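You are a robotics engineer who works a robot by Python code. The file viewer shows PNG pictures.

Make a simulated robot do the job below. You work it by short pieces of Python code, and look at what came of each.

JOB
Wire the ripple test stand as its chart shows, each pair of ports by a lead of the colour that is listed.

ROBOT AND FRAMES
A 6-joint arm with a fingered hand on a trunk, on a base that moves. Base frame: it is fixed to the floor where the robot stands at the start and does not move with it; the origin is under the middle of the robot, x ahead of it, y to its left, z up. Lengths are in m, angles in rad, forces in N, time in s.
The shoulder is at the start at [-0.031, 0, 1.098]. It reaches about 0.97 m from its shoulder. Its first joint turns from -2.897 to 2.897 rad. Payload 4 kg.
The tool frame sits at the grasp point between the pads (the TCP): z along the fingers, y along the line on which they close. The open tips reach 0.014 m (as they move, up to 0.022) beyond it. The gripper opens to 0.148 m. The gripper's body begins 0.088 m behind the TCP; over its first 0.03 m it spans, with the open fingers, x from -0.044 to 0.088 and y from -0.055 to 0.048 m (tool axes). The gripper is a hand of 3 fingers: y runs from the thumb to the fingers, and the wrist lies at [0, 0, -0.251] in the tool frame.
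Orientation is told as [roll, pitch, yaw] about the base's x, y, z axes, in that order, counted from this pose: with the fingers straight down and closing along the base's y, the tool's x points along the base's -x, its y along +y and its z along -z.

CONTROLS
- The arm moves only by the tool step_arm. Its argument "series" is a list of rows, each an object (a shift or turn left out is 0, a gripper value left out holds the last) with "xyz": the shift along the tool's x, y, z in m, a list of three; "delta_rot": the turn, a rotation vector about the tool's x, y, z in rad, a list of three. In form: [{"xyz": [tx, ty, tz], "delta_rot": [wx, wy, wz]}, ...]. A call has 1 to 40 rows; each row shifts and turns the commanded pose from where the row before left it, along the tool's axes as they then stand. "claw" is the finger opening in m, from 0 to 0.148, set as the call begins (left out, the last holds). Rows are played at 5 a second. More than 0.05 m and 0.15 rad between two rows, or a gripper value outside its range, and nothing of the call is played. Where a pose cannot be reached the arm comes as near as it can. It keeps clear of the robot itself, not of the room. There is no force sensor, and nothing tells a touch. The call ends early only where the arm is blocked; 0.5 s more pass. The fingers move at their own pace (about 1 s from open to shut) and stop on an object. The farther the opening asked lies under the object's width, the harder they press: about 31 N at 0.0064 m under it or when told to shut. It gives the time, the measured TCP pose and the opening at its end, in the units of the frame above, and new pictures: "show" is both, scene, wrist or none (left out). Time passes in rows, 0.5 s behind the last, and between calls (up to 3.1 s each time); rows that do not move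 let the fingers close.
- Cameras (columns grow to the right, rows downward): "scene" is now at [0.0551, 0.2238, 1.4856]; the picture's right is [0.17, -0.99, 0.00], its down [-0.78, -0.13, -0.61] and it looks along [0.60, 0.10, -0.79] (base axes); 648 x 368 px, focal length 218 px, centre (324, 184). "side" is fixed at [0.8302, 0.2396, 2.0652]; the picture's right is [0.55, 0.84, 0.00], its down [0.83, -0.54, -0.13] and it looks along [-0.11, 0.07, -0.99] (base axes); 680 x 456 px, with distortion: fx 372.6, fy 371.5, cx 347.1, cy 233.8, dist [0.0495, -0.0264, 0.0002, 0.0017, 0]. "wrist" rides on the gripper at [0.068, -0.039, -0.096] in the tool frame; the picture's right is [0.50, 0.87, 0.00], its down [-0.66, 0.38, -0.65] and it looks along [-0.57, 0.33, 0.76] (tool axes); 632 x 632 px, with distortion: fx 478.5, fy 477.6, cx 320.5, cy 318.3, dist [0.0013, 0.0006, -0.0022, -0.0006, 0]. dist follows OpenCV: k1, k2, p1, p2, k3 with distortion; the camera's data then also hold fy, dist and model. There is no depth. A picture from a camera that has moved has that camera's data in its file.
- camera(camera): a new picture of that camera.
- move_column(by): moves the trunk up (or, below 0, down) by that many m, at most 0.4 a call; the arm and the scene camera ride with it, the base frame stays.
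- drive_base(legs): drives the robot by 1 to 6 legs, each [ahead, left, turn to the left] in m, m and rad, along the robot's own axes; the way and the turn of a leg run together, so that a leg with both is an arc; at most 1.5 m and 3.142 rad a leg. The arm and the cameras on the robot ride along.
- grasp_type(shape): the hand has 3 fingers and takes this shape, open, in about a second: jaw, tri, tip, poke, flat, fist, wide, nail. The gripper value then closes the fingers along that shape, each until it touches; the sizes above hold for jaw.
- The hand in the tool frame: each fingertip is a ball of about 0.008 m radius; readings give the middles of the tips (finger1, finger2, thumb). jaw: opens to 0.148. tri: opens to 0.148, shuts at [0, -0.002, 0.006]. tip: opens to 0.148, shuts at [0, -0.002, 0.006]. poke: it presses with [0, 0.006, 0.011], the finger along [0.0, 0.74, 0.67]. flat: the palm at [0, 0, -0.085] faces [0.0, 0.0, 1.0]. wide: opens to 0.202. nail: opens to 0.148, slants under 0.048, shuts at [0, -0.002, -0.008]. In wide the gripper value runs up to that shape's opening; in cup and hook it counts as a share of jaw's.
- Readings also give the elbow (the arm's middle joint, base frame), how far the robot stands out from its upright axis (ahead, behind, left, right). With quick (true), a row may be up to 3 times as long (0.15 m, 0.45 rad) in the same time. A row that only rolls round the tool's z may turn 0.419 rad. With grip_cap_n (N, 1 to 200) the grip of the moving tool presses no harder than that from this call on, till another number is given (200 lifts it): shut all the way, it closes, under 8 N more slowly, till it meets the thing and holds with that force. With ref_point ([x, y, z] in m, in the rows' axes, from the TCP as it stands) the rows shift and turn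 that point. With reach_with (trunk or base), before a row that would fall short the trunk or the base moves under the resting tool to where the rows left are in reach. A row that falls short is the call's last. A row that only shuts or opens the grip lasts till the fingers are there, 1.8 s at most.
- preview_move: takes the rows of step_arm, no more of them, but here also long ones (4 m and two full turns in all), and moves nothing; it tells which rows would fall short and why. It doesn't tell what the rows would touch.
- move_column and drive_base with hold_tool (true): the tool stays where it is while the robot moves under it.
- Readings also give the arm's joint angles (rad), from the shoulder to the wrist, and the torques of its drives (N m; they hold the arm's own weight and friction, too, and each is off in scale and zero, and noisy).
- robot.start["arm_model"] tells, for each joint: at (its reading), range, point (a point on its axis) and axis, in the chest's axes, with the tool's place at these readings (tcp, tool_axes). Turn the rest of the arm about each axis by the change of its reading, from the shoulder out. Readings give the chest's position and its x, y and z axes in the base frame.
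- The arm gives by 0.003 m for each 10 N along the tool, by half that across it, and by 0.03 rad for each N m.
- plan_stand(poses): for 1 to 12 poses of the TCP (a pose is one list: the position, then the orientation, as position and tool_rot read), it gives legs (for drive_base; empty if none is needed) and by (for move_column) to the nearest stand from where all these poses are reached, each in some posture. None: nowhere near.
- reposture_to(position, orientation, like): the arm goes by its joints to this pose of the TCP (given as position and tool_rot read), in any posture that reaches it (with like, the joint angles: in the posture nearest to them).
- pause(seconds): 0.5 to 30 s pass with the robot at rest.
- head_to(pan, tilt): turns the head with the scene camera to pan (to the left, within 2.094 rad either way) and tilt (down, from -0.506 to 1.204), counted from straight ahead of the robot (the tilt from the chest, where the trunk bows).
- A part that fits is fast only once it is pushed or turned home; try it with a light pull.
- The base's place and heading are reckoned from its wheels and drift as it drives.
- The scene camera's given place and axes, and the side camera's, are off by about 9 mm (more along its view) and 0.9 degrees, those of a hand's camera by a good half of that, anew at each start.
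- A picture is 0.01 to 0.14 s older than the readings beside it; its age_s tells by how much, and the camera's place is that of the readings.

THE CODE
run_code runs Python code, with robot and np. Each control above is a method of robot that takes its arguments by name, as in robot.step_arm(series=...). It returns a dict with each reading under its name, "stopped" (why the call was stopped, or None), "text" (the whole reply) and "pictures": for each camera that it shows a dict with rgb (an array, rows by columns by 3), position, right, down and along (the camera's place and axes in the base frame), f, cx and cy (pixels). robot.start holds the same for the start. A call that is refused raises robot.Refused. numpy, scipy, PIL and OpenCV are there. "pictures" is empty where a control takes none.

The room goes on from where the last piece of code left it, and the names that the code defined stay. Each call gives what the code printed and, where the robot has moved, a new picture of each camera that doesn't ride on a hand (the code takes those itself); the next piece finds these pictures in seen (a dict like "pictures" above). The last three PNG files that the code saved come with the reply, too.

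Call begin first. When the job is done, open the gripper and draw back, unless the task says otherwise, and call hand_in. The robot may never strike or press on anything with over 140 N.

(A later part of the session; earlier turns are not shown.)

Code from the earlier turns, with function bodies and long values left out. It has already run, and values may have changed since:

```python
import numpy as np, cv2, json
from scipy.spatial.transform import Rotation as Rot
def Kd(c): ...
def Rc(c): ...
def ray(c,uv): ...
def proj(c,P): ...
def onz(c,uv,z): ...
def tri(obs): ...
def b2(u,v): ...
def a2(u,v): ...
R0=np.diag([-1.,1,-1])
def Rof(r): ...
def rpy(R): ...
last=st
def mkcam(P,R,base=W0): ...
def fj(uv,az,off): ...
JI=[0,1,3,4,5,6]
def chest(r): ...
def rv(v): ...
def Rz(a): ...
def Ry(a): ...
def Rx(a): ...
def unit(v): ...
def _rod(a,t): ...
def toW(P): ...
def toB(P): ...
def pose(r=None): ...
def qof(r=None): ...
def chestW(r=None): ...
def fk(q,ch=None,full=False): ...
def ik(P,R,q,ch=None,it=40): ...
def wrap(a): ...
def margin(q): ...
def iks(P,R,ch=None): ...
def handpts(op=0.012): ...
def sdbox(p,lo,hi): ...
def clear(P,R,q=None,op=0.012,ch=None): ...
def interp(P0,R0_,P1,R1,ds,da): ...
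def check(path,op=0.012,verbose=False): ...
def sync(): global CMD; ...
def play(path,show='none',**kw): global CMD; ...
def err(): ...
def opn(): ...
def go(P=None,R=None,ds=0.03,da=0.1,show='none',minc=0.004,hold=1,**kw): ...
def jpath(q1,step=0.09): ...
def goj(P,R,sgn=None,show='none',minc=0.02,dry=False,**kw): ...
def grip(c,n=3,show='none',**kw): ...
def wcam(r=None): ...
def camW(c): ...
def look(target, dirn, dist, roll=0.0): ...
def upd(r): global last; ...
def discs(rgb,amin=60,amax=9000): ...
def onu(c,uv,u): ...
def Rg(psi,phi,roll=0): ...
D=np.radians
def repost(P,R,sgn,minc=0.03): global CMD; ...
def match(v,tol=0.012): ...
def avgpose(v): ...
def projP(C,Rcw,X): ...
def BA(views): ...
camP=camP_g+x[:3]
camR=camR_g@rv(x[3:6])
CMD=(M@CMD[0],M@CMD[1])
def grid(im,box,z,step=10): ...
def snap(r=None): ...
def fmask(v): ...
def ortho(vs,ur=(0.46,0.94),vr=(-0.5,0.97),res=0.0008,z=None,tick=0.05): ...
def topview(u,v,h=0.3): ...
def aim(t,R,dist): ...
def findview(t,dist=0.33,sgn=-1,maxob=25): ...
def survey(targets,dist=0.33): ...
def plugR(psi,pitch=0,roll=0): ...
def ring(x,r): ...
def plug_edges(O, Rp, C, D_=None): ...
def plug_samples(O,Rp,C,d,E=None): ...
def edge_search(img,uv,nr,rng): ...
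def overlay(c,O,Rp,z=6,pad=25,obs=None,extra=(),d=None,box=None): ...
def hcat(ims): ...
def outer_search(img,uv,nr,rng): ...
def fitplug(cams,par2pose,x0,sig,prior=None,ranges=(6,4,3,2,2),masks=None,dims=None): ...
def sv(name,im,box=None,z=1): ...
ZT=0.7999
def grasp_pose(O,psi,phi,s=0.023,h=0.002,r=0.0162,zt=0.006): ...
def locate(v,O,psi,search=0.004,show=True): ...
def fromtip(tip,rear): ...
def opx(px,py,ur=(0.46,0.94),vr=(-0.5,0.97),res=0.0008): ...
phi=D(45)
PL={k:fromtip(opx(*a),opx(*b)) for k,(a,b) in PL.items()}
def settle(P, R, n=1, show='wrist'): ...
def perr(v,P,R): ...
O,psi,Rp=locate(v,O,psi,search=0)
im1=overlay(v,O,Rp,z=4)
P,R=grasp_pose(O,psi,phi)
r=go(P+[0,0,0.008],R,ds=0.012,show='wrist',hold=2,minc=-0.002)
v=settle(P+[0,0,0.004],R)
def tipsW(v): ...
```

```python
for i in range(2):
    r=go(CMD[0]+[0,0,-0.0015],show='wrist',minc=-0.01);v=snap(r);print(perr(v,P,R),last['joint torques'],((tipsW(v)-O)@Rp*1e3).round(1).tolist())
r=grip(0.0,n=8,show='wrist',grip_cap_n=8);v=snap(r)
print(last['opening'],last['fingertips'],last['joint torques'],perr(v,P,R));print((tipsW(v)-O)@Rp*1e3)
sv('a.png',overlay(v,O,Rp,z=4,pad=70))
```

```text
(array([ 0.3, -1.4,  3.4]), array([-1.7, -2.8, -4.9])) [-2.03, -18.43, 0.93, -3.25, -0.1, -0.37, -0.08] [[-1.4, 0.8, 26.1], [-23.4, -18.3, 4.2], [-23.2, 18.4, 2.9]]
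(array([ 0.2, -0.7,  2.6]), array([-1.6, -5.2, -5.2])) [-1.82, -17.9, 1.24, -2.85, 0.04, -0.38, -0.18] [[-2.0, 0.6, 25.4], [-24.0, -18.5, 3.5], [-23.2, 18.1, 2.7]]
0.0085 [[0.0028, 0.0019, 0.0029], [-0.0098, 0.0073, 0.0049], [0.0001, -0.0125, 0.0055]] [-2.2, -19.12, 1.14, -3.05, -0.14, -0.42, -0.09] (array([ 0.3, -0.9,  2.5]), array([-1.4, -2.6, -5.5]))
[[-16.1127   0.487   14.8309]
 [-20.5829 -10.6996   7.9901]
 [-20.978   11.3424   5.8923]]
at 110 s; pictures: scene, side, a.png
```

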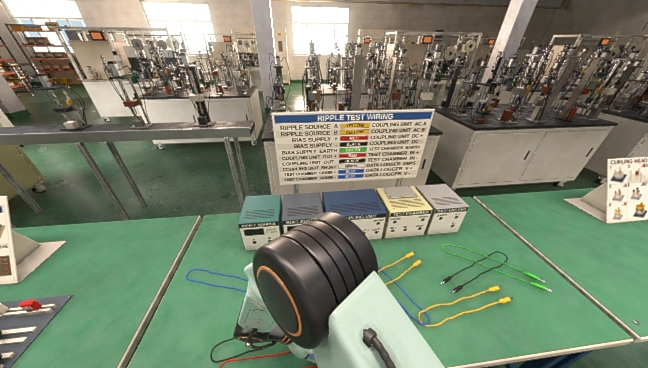

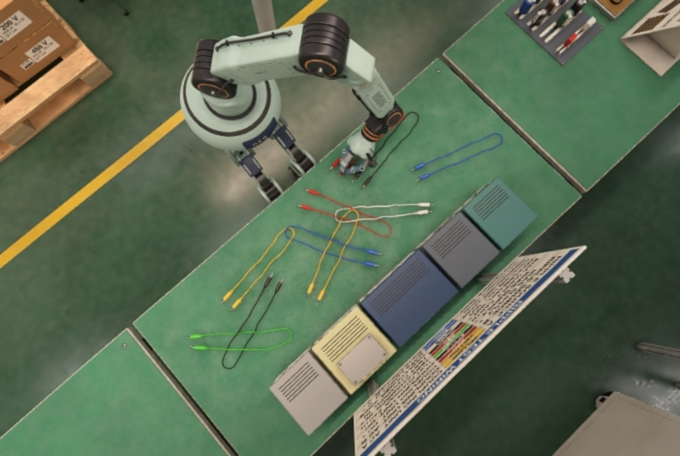

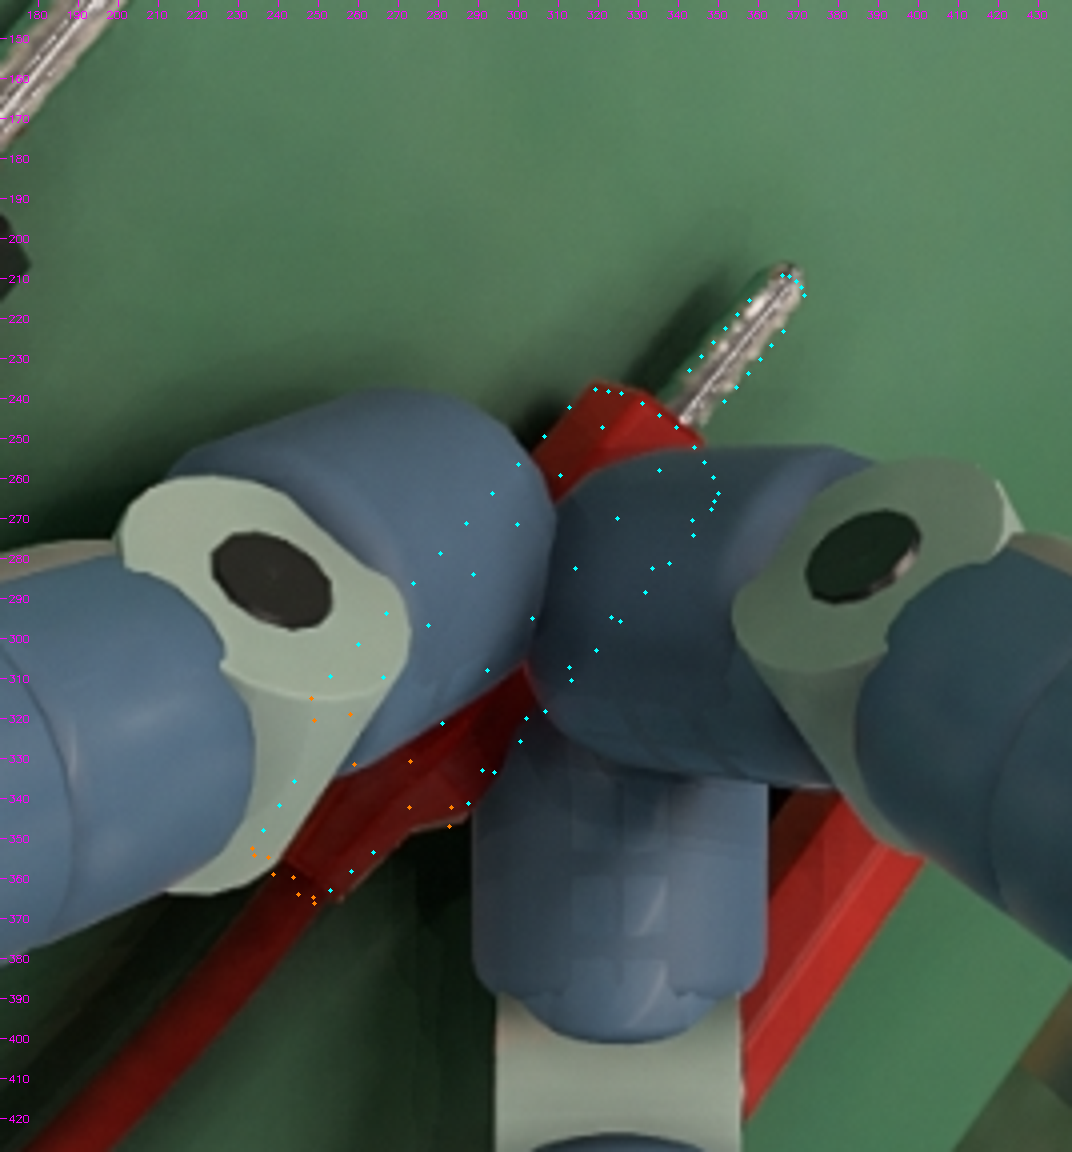

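```python
def rep(v,tag=''): print(tag,'op',last['opening'],'err',perr(v,P,R)[0],'tq',last['joint torques'],((tipsW(v)-O)@Rp*1e3).round(1).tolist())
v=snap(grip(0.018,n=3,show='wrist'));rep(v)
for i in range(3):
    r=go(CMD[0]+[0,0,-0.0015],show='wrist',minc=-0.01);v=snap(r);rep(v)
r=grip(0.0,n=8,show='wrist',grip_cap_n=8);v=snap(r);rep(v);print(last['fingertips'],(CMD[0]-P)*1e3)
sv('a.png',overlay(v,O,Rp,z=4,pad=70))
```

```text
op 0.0166 err [-0.3 -1.4  2.3] tq [-1.88, -19.67, 0.77, -3.08, -0.19, -0.6, -0.15] [[-5.6, 0.2, 21.1], [-21.5, -15.5, 5.8], [-21.6, 14.2, 3.9]]
 op 0.0172 err [-0.6 -1.   0.9] tq [-2.44, -18.68, 0.9, -2.55, 0.13, -0.06, -0.09] [[-5.1, 0.2, 20.6], [-21.9, -15.9, 4.3], [-22.6, 13.4, 3.3]]
 op 0.0176 err [-0.5 -1.   0.1] tq [-2.41, -16.84, 0.91, -2.67, 0.66, 0.49, -0.21] [[-5.2, 0.3, 19.9], [-21.9, -15.8, 3.6], [-22.7, 13.4, 2.5]]
 op 0.0176 err [-0.4 -0.5 -0.2] tq [-2.97, -15.72, 0.75, -1.9, 0.83, 1.35, -0.19] [[-5.6, 0.3, 19.6], [-22.3, -15.7, 3.3], [-23.1, 13.5, 2.3]]
 op 0.0113 err [-1.2 -0.2 -0.6] tq [-2.36, -17.04, 0.83, -2.83, 0.17, 0.58, -0.1] [[-11.6, -1.1, 13.3], [-21.2, -13.8, 4.2], [-22.5, 9.4, 3.1]]
[[0.0069, 0.0043, 0.0056], [-0.0111, 0.0082, 0.0056], [-0.0005, -0.0124, 0.0048]] [-0.9123 -0.1199 -3.5   ]
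at 115 s; pictures: scene, side, a.png
```

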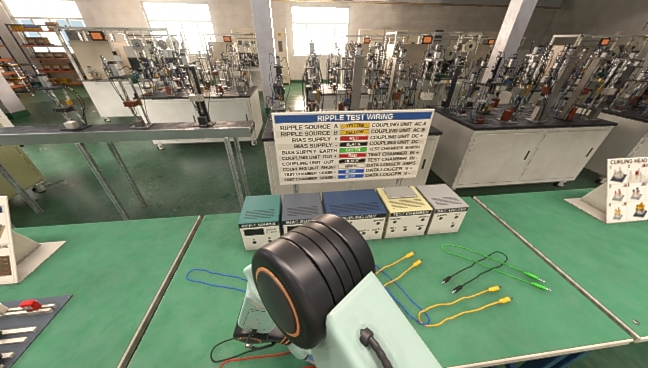

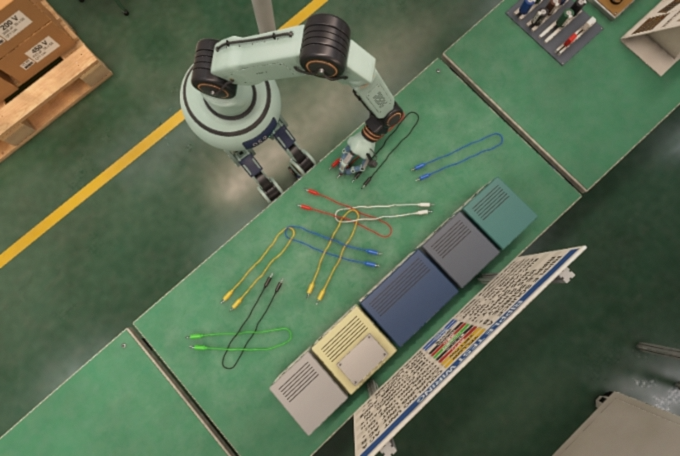

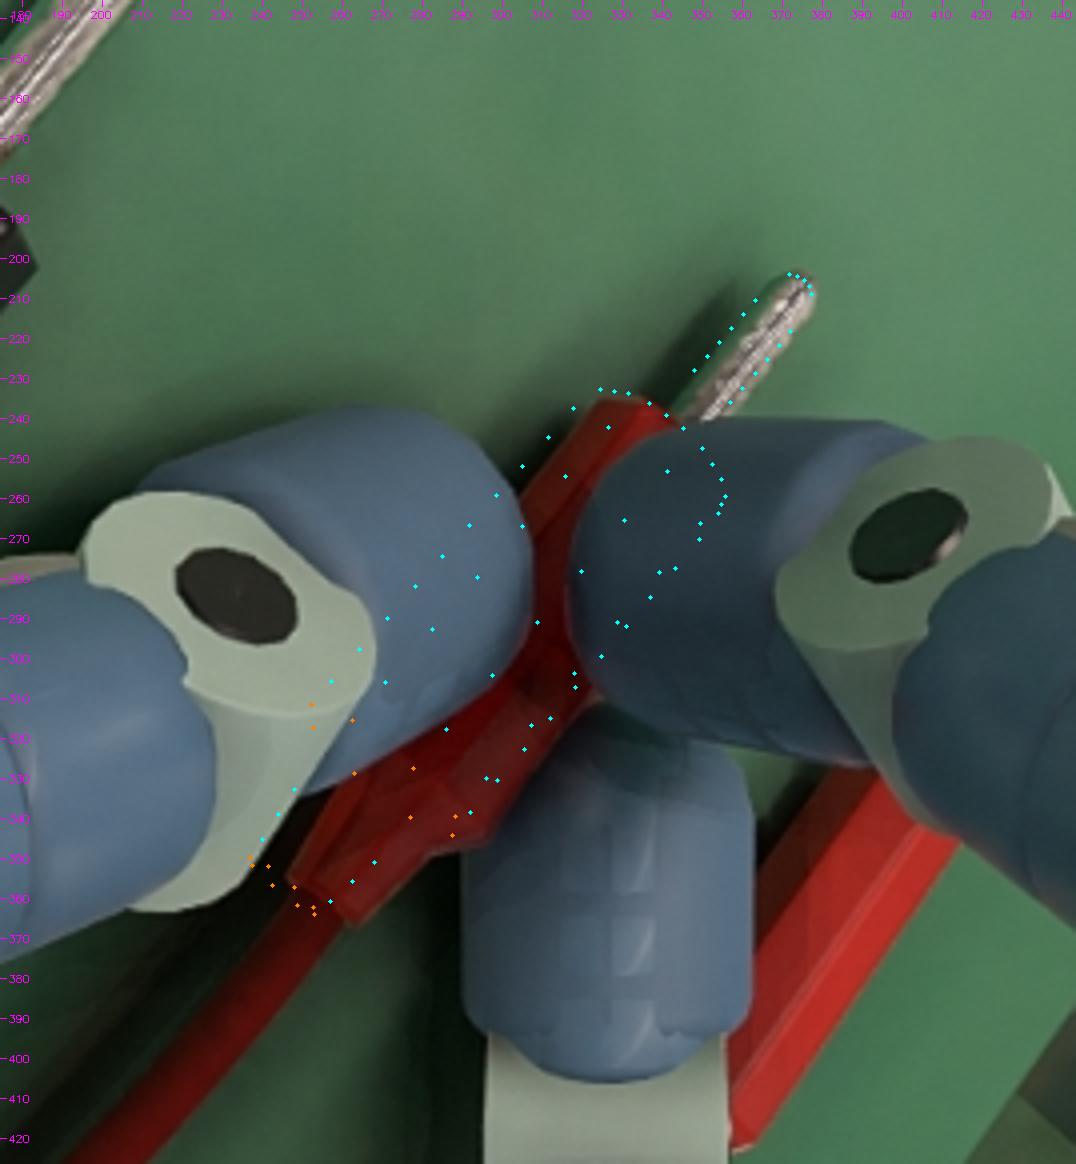

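```python
ims=[]
def crop(v,z=3): return grid(v['rgb'],(210,150,450,400),z,20)
r=go(CMD[0]+[0,0,0.012],ds=0.004,show='wrist',minc=-0.01);v=snap(r);rep(v);print(last['fingertips']);ims.append(crop(v,2.5))
r=go(CMD[0]+[0,0,0.03],ds=0.008,show='wrist',minc=-0.01,hold=3);v=snap(r);rep(v);print(last['fingertips']);ims.append(crop(v,2.5))
r=play([CMD]*10,show='wrist');v=snap(r);rep(v);print(last['fingertips']);ims.append(crop(v,2.5))
sv('a.png',hcat(ims))
```

```text
op 0.0 err [-0.4 -0.3  9.9] tq [-2.05, -19.26, 0.74, -3.32, -0.18, -0.67, -0.15] [[-12.0, -0.3, 20.9], [-19.7, -8.6, 13.4], [-19.1, 6.5, 13.7]]
[[0.0047, 0.0034, 0.0072], [-0.0088, 0.0049, 0.0073], [-0.0004, -0.0077, 0.0071]]
 op 0.0 err [-0.1  0.5 39.3] tq [-1.8, -18.46, 0.84, -3.55, -0.22, -0.65, -0.08] [[-13.5, 0.8, 50.5], [-20.6, -5.0, 43.9], [-20.7, 6.7, 44.3]]
[[0.0041, 0.0034, 0.0064], [-0.0071, 0.0033, 0.0063], [-0.0009, -0.0065, 0.0056]]
 op 0.0 err [-0.1  0.4 39.3] tq [-1.79, -18.67, 0.88, -3.76, -0.26, -0.6, -0.11] [[-13.5, 0.8, 50.5], [-20.5, -4.9, 43.9], [-20.7, 6.7, 44.3]]
[[0.0041, 0.0034, 0.0064], [-0.0071, 0.0033, 0.0063], [-0.0009, -0.0065, 0.0056]]
at 121 s; pictures: scene, side, a.png
```

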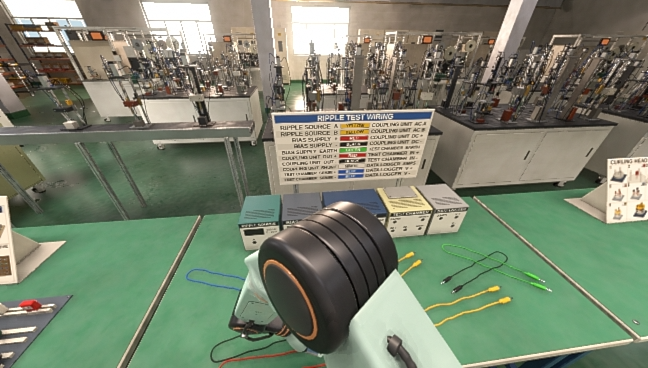

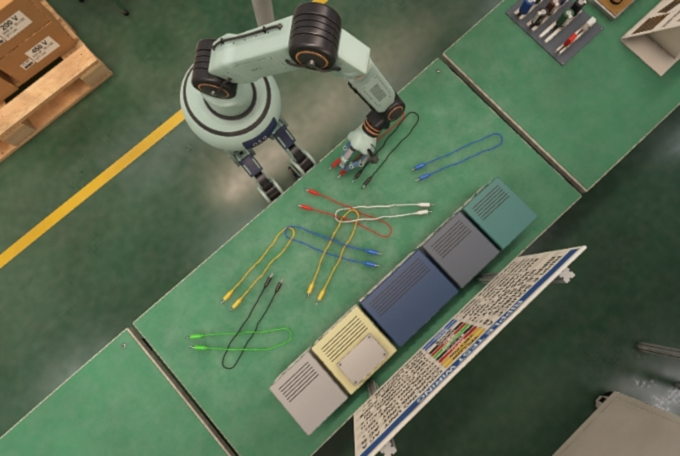

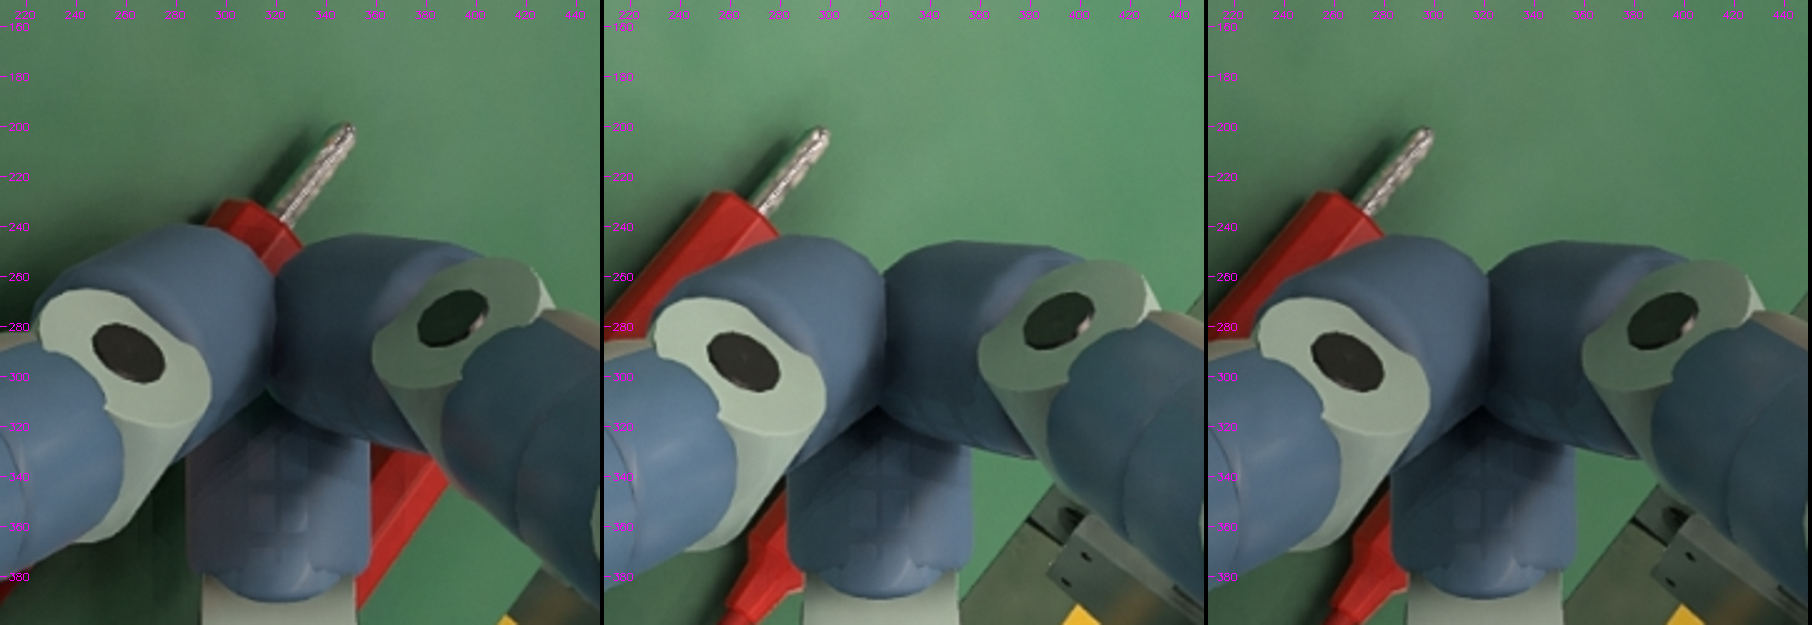

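```python
def approach(O,psi,phi,s=0.023,op=0.019,press=0.002):
    global P,R
    P,R=grasp_pose(O,psi,phi,s)
    grip(op,n=3,grip_cap_n=200)
    go(P+[0,0,0.012],R,ds=0.015,minc=-0.003,hold=2)
    v=snap();dp=P+[0,0,0.012]-v['tool'][0];dr=Rot.from_matrix(R@v['tool'][1].T).as_rotvec()
    r=go(P+dp+[0,0,0.002],rv(dr*0.5)@R,ds=0.004,minc=-0.01,hold=2,show='wrist');v=snap(r);rep(v,'near')
    e=(P-v['tool'][0]);e[2]=0
    r=go(CMD[0]+0.6*e+[0,0,-0.002-press],ds=0.002,minc=-0.01,hold=1,show='wrist');v=snap(r);rep(v,'down')
    return v
v=snap(grip(0.075,show='wrist',grip_cap_n=200));O,psi,Rp=locate(v,O,psi,search=0)
v=approach(O,psi,phi)
ims=[]
v=snap(grip(0.009,n=5,show='wrist'));rep(v,'shut');print(last['fingertips']);ims.append(crop(v,2.5))
r=go(CMD[0]+[0,0,0.012],ds=0.004,show='wrist',minc=-0.01);v=snap(r);rep(v);print(last['fingertips']);ims.append(crop(v,2.5))
r=go(CMD[0]+[0,0,0.03],ds=0.008,show='wrist',minc=-0.01,hold=6);v=snap(r);rep(v);print(last['fingertips']);ims.append(crop(v,2.5))
sv('a.png',hcat(ims))
```

```text
plug [0.5595 0.3458 0.8063] psi -85.2 roll 2.0 n 47 cost 9
near op 0.0194 err [-0.7 -0.3  2.9] tq [-2.0, -19.82, 1.02, -2.72, -0.26, -0.6, -0.06] [[-5.6, 0.3, 23.2], [-23.1, -16.0, 5.9], [-22.9, 15.1, 3.9]]
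down op 0.0185 err [-0.2  0.   0.7] tq [-2.02, -16.28, 0.86, -1.28, 0.56, 0.45, -0.15] [[-5.8, 0.7, 21.0], [-23.4, -15.4, 3.6], [-23.6, 13.9, 3.2]]
shut op 0.0126 err [-0.6  0.   0.6] tq [-1.86, -16.59, 0.66, -2.58, 0.19, 0.42, -0.1] [[-20.8, 1.0, 14.6], [-17.7, -9.5, 11.9], [-23.1, 7.3, 7.1]]
[[0.0022, -0.0001, -0.0009], [-0.0029, 0.009, 0.0035], [-0.0004, -0.0091, 0.0027]]
 op 0.0085 err [-0.3 -1.  10.3] tq [-1.46, -19.33, 0.87, -2.95, -0.27, -0.56, -0.13] [[-7.3, -0.1, 26.3], [-20.5, -9.8, 14.1], [-20.6, 11.3, 13.3]]
[[0.0102, 0.0065, 0.0065], [-0.0102, 0.0055, 0.006], [0.0002, -0.0129, 0.0061]]
 op 0.0087 err [ 0.6 -1.5 40.2] tq [-2.34, -18.91, 0.76, -3.37, -0.25, -0.66, -0.14] [[-6.7, 2.8, 56.7], [-19.7, -9.2, 43.5], [-19.9, 13.1, 43.1]]
[[0.011, 0.0057, 0.006], [-0.011, 0.0064, 0.0065], [0.0002, -0.0129, 0.0061]]
at 132 s; pictures: scene, side, a.png
```

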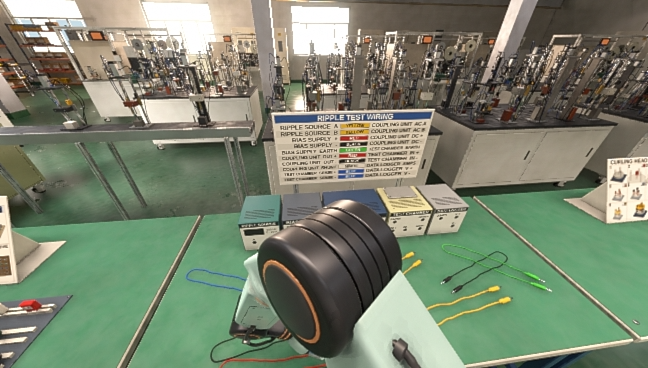

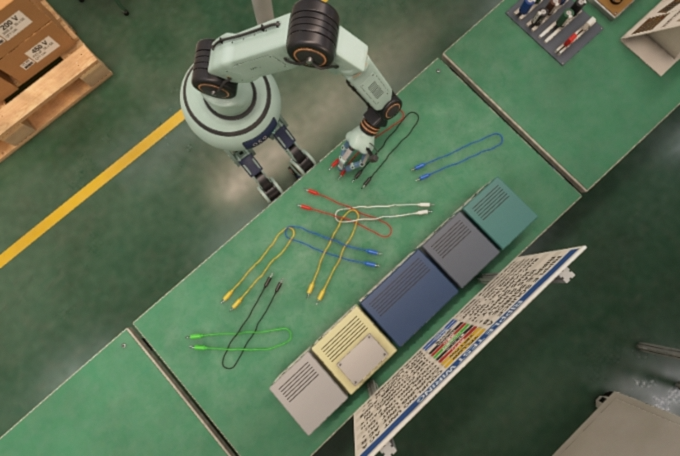

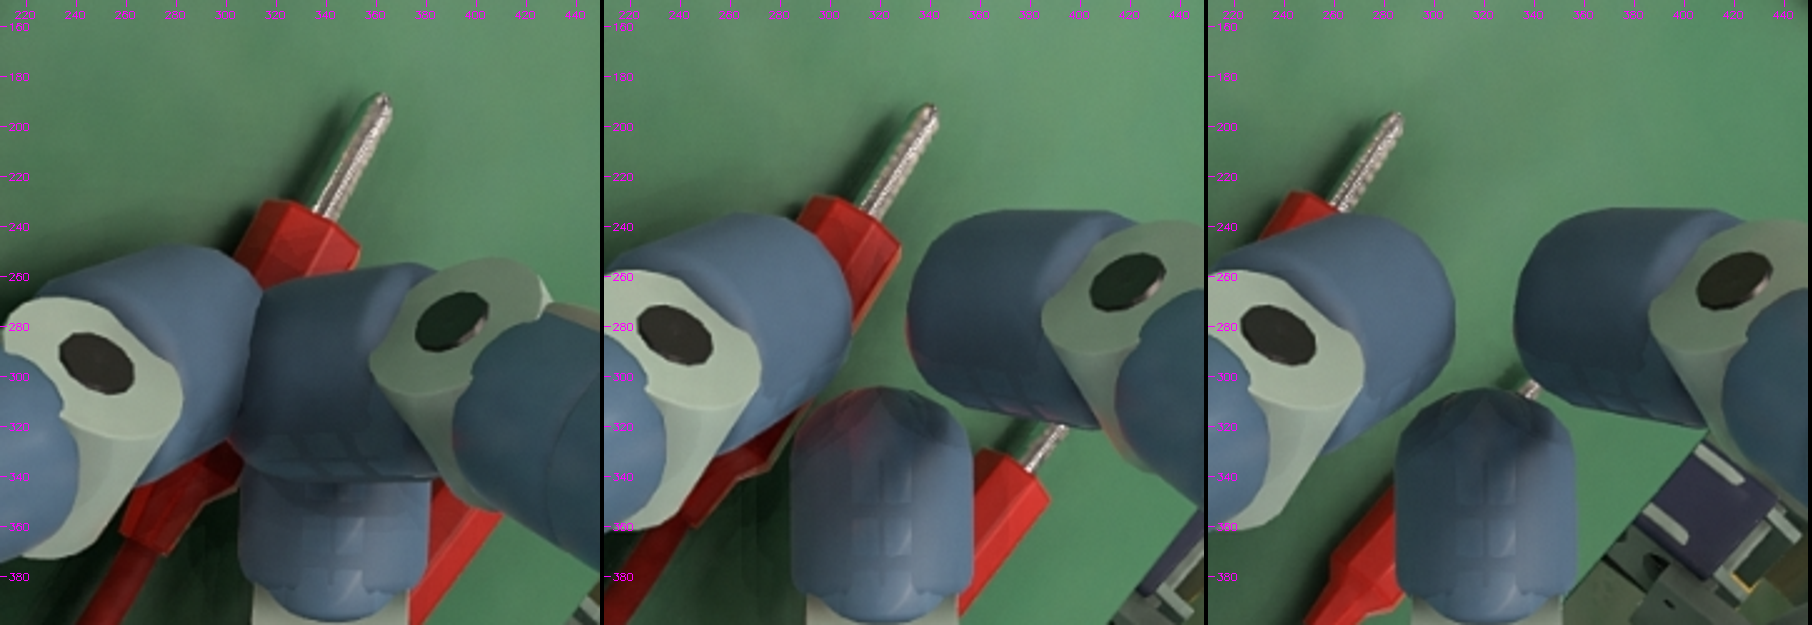

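```python
go(CMD[0]+[0,0,0.04])
r=upd(robot.grasp_type(shape='nail'))
v=snap(grip(0.09,show='wrist'));O,psi,Rp=locate(v,O,psi)
im0=overlay(v,O,Rp,z=4)
a=Rp[:,0]*[1,1,0]
for yaw in (0,np.pi):
    Rv=Rz(psi+yaw)@R0;P=O-a*0.017+[0,0,0.05]
    print([(q.round(2).tolist(),round(margin(q),2)) for q in iks(P,Rv)])
print(qof())
sv('a.png',im0)
```

```text
plug [0.5634 0.3452 0.8061] psi -74.8 roll -1.0 n 47 cost 10
[([-0.33, 0.37, 2.2, 3.02, -0.43, -2.98], -0.16), ([-0.34, 0.37, 2.2, -0.12, 0.43, 0.16], 0.37)]
[([-0.33, 0.37, 2.2, 3.02, -0.43, 0.16], -0.16), ([-0.34, 0.37, 2.2, -0.12, 0.43, -2.98], 0.02)]
[-0.716  0.588  1.93   2.374 -1.197  0.668]
at 137 s; pictures: scene, side, a.png
```

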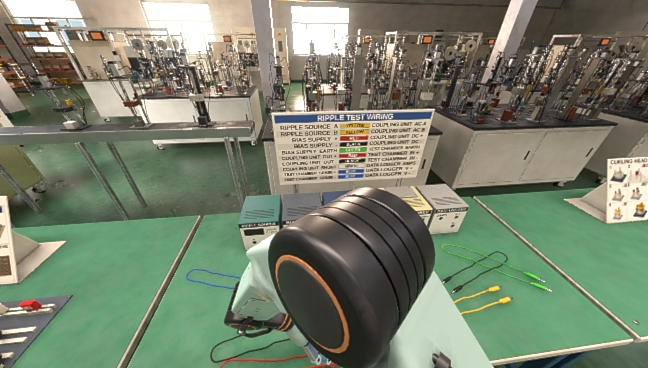

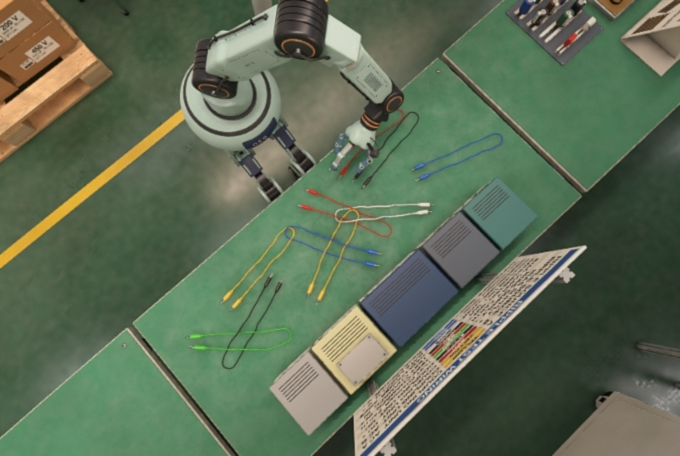

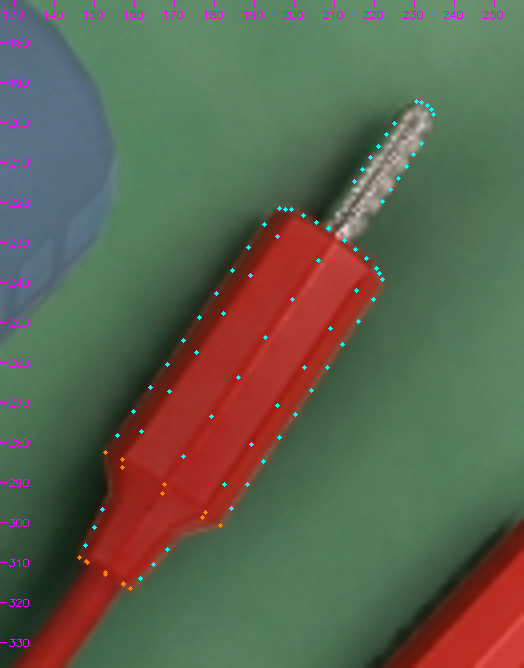

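```python
SIG=np.array([0.4,0.6,0.4,0.08,0.08,0.06])
def tq(): return np.array(last['joint torques'])[JI]
def force(t0):
    p,r_,ax,pt=fk(qof(),full=True);Jv=np.cross(ax,p-pt)
    A=Jv/SIG[:,None];b=-(tq()-t0)/SIG
    return np.linalg.solve(A.T@A+np.eye(3)*1e-3,A.T@b)
def touchdown(fz=3.0,maxd=0.012,step=0.0012,verbose=True):
    t0=tq();log=[]
    for i in range(int(maxd/step)):
        play([(CMD[0]+[0,0,-step],CMD[1])]);f=force(t0);log.append(round(f[2],1))
        if f[2]>fz: break
    if verbose: print('touchdown',log)
    return f
phi=D(60)
P,R=grasp_pose(O,psi,phi,s=0.025,r=0.015,zt=-0.0085)
print([(q.round(2).tolist(),round(margin(q),2)) for q in iks(P,R)])
go(P+[0,0,0.04],R);grip(0.023)
go(P+[0,0,0.014],R,minc=-0.02,hold=2)
v=snap();dp=P+[0,0,0.014]-v['tool'][0]
v=snap(go(P+dp+[0,0,0.008],R,ds=0.003,minc=-0.03,show='wrist'));rep(v)
touchdown(4);v=snap();rep(v);ims=[crop(v,2.5)]
v=snap(grip(0.0,n=8,show='wrist',grip_cap_n=5));rep(v,'shut');print(last['fingertips']);ims.append(crop(v,2.5))
r=go(CMD[0]+[0,0,0.024],ds=0.008,show='wrist',minc=-0.03);v=snap(r);rep(v);print(last['fingertips']);ims.append(crop(v,2.5))
sv('a.png',hcat(ims))
```

```text
[([-0.61, 0.64, 2.09, 2.19, -0.74, 0.68], 0.48), ([-0.61, 0.64, 2.09, -0.96, 0.74, -2.46], 0.48)]
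 op 0.0227 err [-0.8  1.3 10.5] tq [-1.86, -14.78, 0.99, -2.7, 0.33, 0.76, 0.04] [[-2.6, -1.4, 25.9], [-25.7, -17.2, 13.9], [-28.4, 16.8, 11.1]]
touchdown [np.float64(4.9)]
 op 0.0227 err [-0.9  0.6 11.7] tq [-2.09, -13.12, 0.62, -1.94, 0.55, 1.44, 0.18] [[-1.9, -1.7, 27.1], [-25.3, -16.7, 15.1], [-27.7, 16.5, 12.3]]
shut op 0.0 err [-1.2  2.6  9.4] tq [-1.25, -15.08, 1.13, -2.19, -0.01, 0.06, -0.05] [[-13.3, 0.6, 19.3], [-22.1, -6.9, 15.0], [-24.3, 5.2, 13.2]]
[[0.0082, 0.0032, -0.008], [-0.004, 0.0049, -0.0087], [-0.0004, -0.007, -0.0081]]
 op 0.0 err [-1.   2.3 31.3] tq [-1.16, -16.79, 1.0, -3.38, -0.08, -0.48, -0.14] [[-12.4, 0.3, 40.7], [-22.6, -6.5, 35.3], [-23.7, 5.1, 35.0]]
[[0.0082, 0.0034, -0.0075], [-0.0052, 0.0036, -0.0079], [-0.0004, -0.007, -0.0081]]
at 146 s; pictures: scene, side, a.png
```

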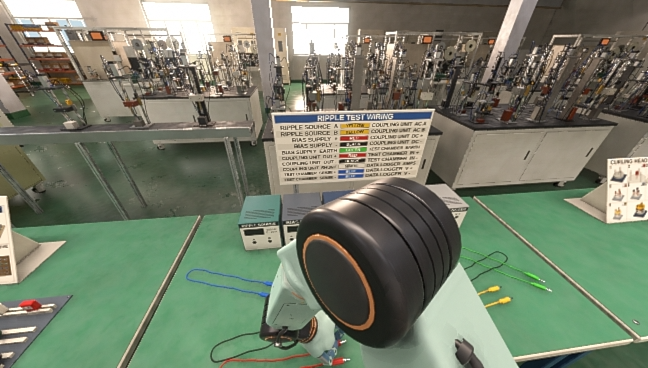

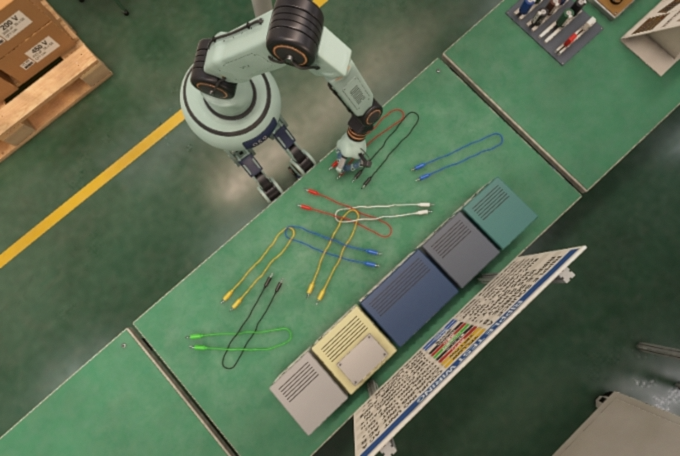

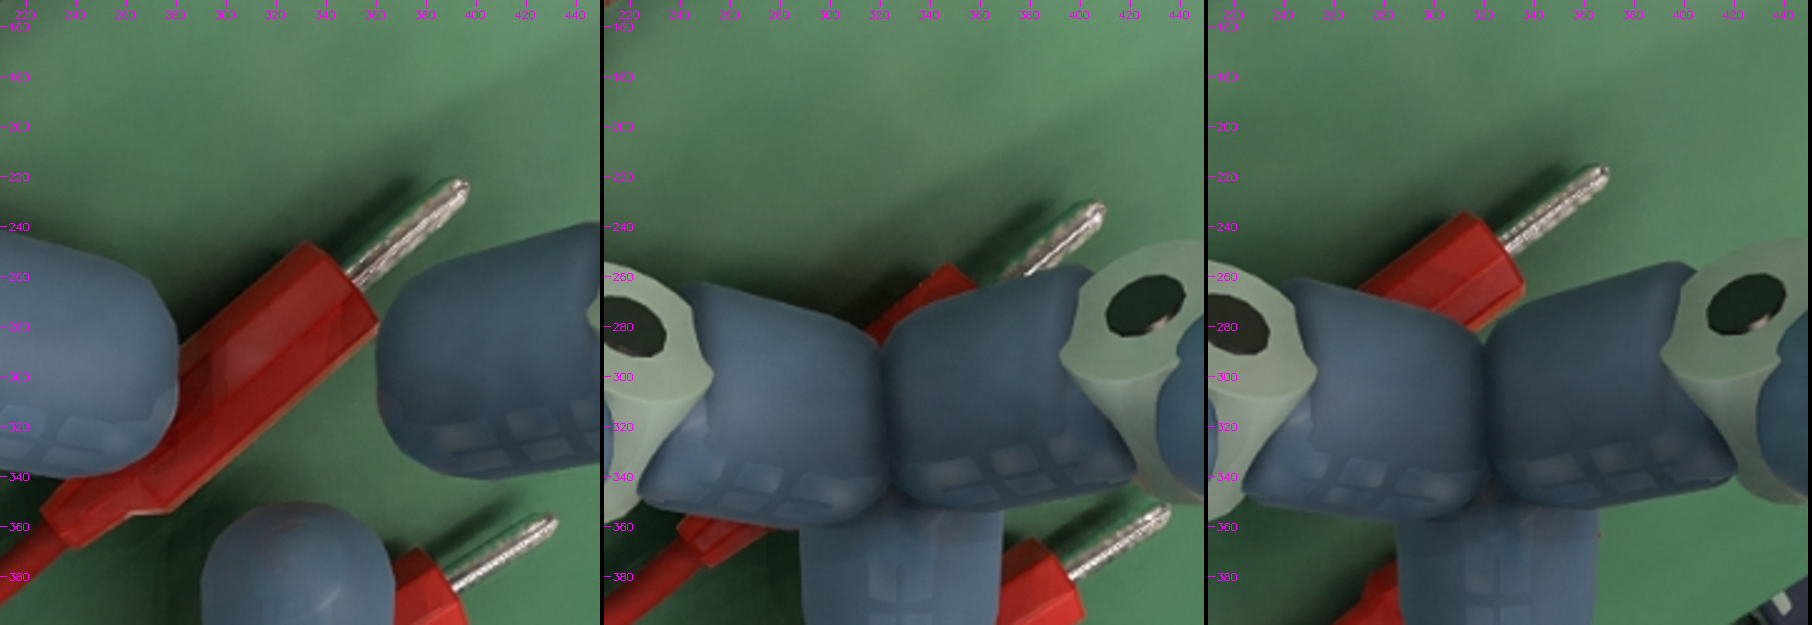

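```python
go(CMD[0]+[0,0,0.06])
Rv=Rz(psi)@R0
repost(O-a*0.017+[0,0,0.10],Rv,+1)
grip(0.08,grip_cap_n=200)
v=snap(go(O-a*0.017+[0,0,0.035],Rv,show='wrist',hold=2));O,psi,Rp=locate(v,O,psi);a=unit(Rp[:,0]*[1,1,0])
sv('a.png',hcat([v['rgb'],overlay(v,O,Rp,z=4)]))
```

```text
plug [0.5605 0.344  0.8061] psi -79.1 roll -2.0 n 47 cost 6
at 154 s; pictures: scene, side, a.png
```

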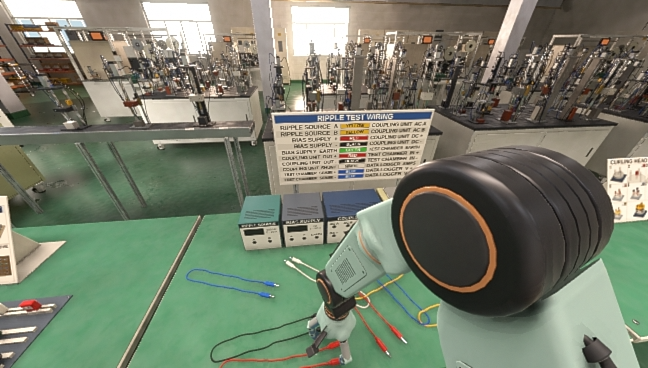

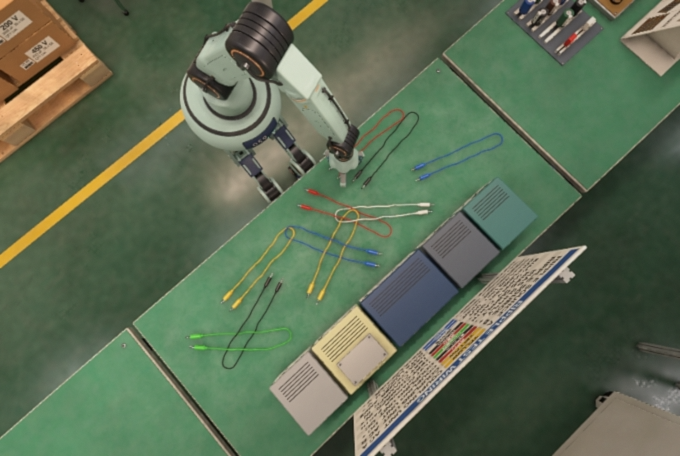

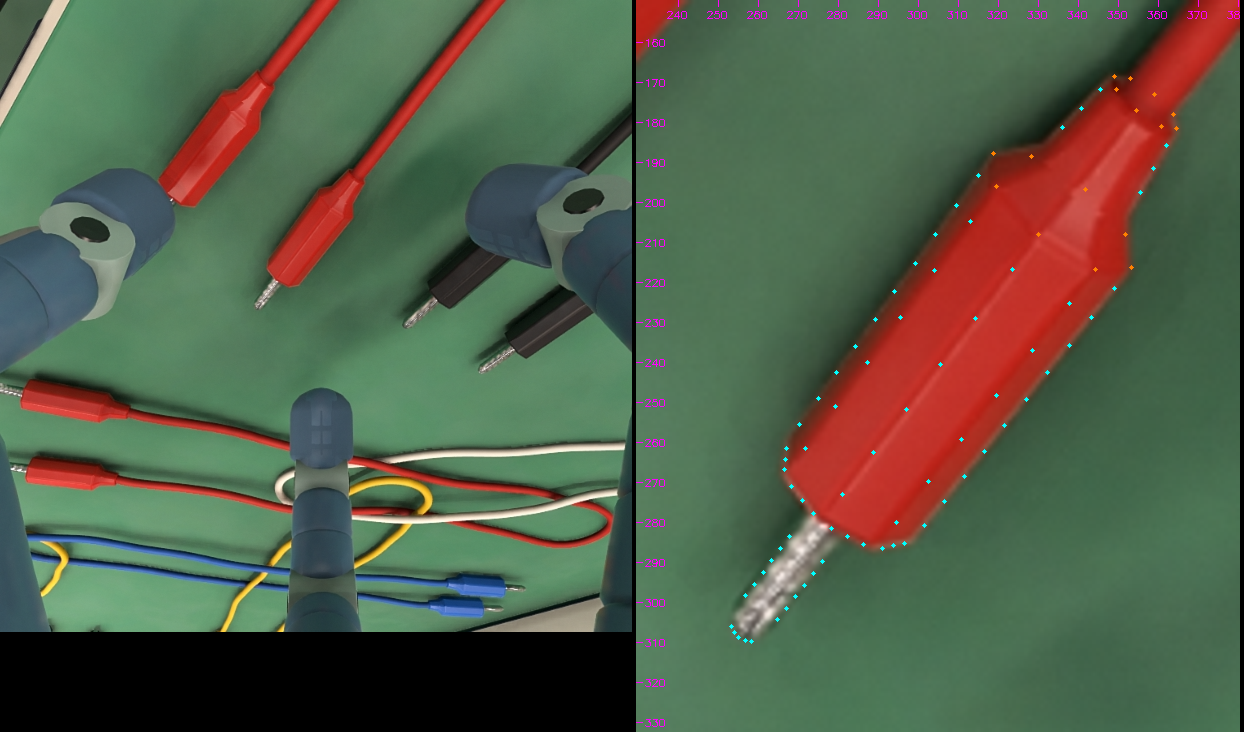

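```python
R=Rz(psi)@R0;P=O-a*0.016+R[:,1]*0.004;P[2]=ZT
grip(0.023)
go(P+[0,0,0.018],R,minc=-0.02,hold=2)
v=snap();dp=P+[0,0,0.018]-v['tool'][0]
v=snap(go(P+dp+[0,0,0.007],R,ds=0.003,minc=-0.03,show='wrist'));rep(v)
touchdown(4);v=snap();rep(v);ims=[crop(v,2.5)]
v=snap(grip(0.0,n=8,show='wrist',grip_cap_n=5));rep(v,'shut');print(last['fingertips']);ims.append(crop(v,2.5))
r=go(CMD[0]+[0,0,0.024],ds=0.008,show='wrist',minc=-0.03);v=snap(r);rep(v);print(last['fingertips']);ims.append(crop(v,2.5))
sv('a.png',hcat(ims))
```

```text
op 0.0218 err [-0.  -1.3  6.9] tq [-0.78, -15.88, 0.88, -2.92, 0.02, 0.05, -0.16] [[-31.7, 13.0, 9.5], [2.4, 13.4, 8.4], [-14.5, -15.4, 8.5]]
touchdown [np.float64(0.6), np.float64(4.0)]
 op 0.0232 err [ 0.8 -0.2  5.9] tq [-0.62, -14.27, 1.02, -2.52, 0.13, -0.01, -0.13] [[-32.6, 14.2, 8.5], [1.5, 14.6, 7.4], [-15.6, -14.6, 8.2]]
shut op 0.0119 err [ 0.8 -0.1  5.6] tq [-0.78, -16.03, 0.96, -2.53, -0.01, 0.0, -0.1] [[-22.5, 11.3, 10.7], [-6.6, 11.6, 9.5], [-15.6, -10.8, 7.0]]
[[0.0068, 0.0068, -0.0108], [-0.0091, 0.007, -0.0097], [-0.0001, -0.0154, -0.0078]]
 op 0.0118 err [ 1.2  0.5 28.3] tq [-0.85, -15.53, 1.28, -3.72, 0.0, 0.15, -0.13] [[-22.8, 10.6, 33.7], [-7.0, 11.2, 32.2], [-16.1, -12.7, 30.2]]
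[[0.0067, 0.0064, -0.0111], [-0.0091, 0.007, -0.0097], [0.0, -0.017, -0.0085]]
at 162 s; pictures: scene, side, a.png
```

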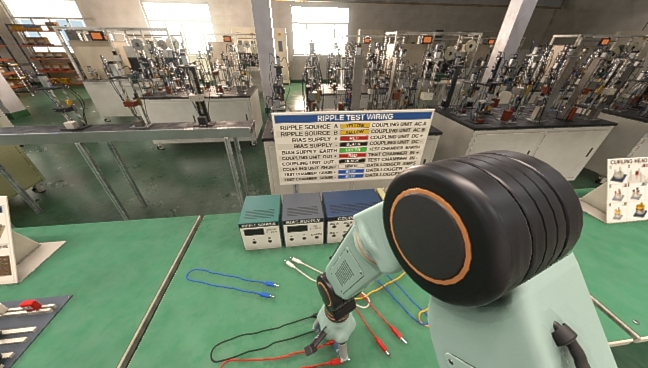

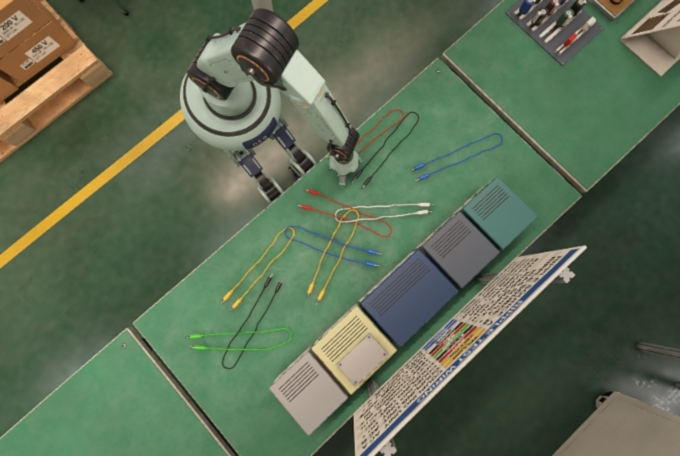

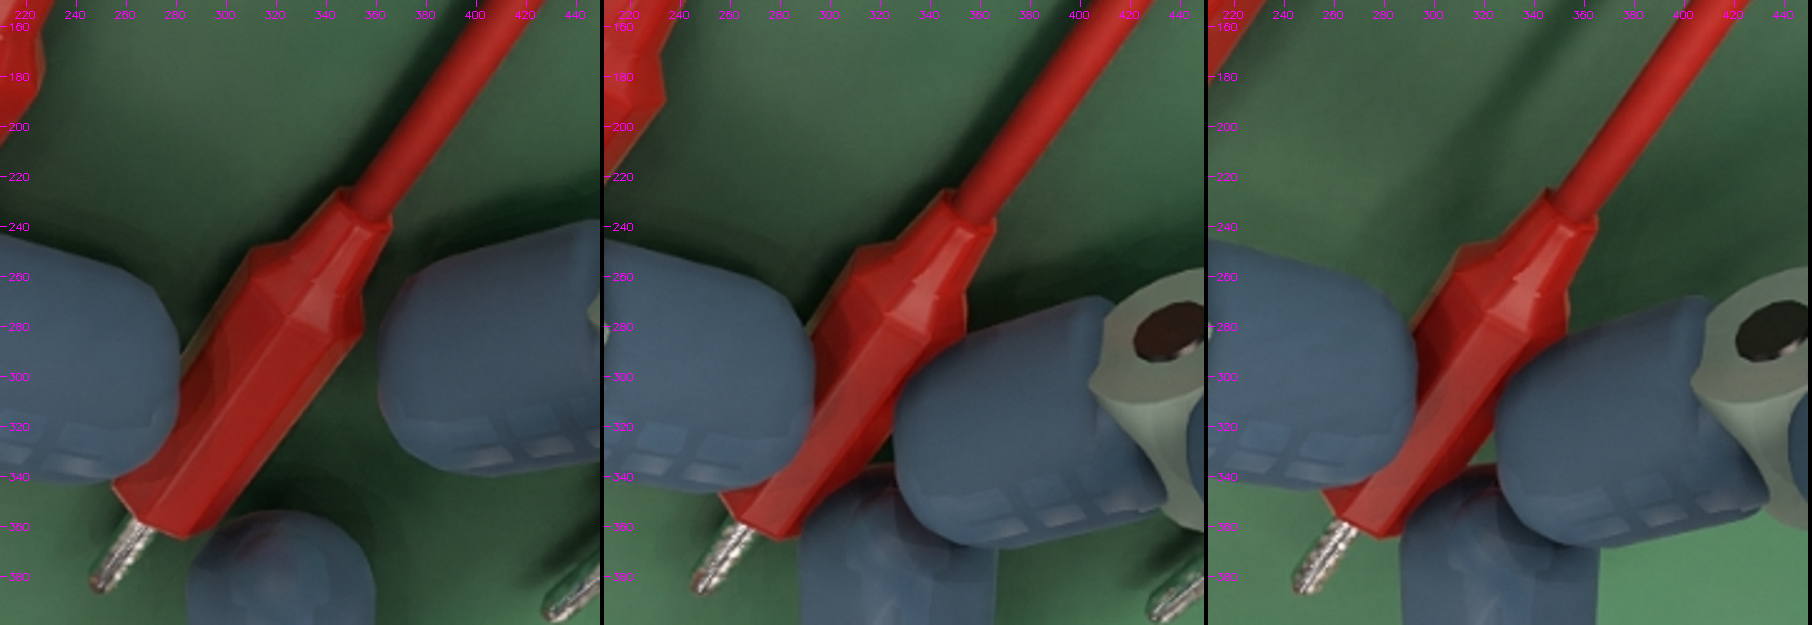

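```python
def toolcam(v):
    c=mkcam(camP,camR);c['rgb']=v['rgb'];c['tips']=v['tips'];return c
def fmask(v,rad=0.0098,nail=None):
    m=np.zeros((632,632),np.uint8)
    for az,t in zip(np.radians([30,150,-90]),v['tips']):
        e=np.array([np.cos(az),np.sin(az),0]);rt=np.hypot(t[0],t[1])
        if rt>0.06: ch=[t,e*(rt-0.012)+[0,0,-0.02],e*(rt-0.022)+[0,0,-0.05],e*0.04+[0,0,-0.085]]
        elif t[2]<-0.004: ch=[t,t+e*0.0195+[0,0,-0.012],e*(0.045+rt*0.5)+[0,0,-0.046],e*0.04+[0,0,-0.085]]
        else: ch=[t,e*(0.02+rt*0.62)+[0,0,-0.017],e*(0.037+rt*0.5)+[0,0,-0.044],e*0.04+[0,0,-0.085]]
        for k,(a_,b_) in enumerate(zip(ch,ch[1:])):
            for s in np.linspace(0,1,12):
                p=a_+(b_-a_)*s;q=(p-camP)@camR
                if q[2]<0.015: continue
                uv=projP(camP,camR,p)[0];rr=rad+(0.0025*s if k==0 else 0.003)
                if np.abs(uv).max()<3000: cv2.circle(m,(int(uv[0]),int(uv[1])),int(478*rr/q[2]*np.linalg.norm(q)/q[2]),1,-1)
    return m
def fit_hand(v,O0,R0_,ranges=(10,7,4,3,2,2),sig=(.004,.004,.004,.4,.15,.15),prior=None):
    c=toolcam(v);p2=lambda x:(O0+x[:3],R0_@rv([0,x[4],x[5]])@Rx(x[3]))
    x,inf=fitplug([c],p2,np.zeros(6),np.array(sig),masks=[fmask(v)],ranges=ranges,prior=prior)
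    Oh,Rh=p2(x);return Oh,Rh,inf,c
Oh,Rh,inf,c=fit_hand(v,R.T@(O-(P+[0,0,0.0056])),R.T@Rp)
print(Oh,Rh,inf['n'],inf['cost'],np.sqrt(np.diag(inf['cov'])));print((v['tips']-Oh)@Rh*1e3)
sv('a.png',hcat([overlay(c,Oh,Rh,z=4,pad=70,extra=v['tips']),v['rgb']]))
```

```text
[-0.0143 -0.0055 -0.0013] [[-0.9999 -0.01    0.0047]
 [-0.0053  0.8049  0.5934]
 [-0.0097  0.5933 -0.8049]] 23.93937691755077 9.499307584127624 [0.0006 0.0002 0.0006 0.0144 0.007  0.0031]
[[-20.928    3.5136  15.0463]
 [ -5.1458   4.9859  14.2013]
 [-14.1296 -13.7117  -0.9625]]
at 162 s; pictures: a.png
```

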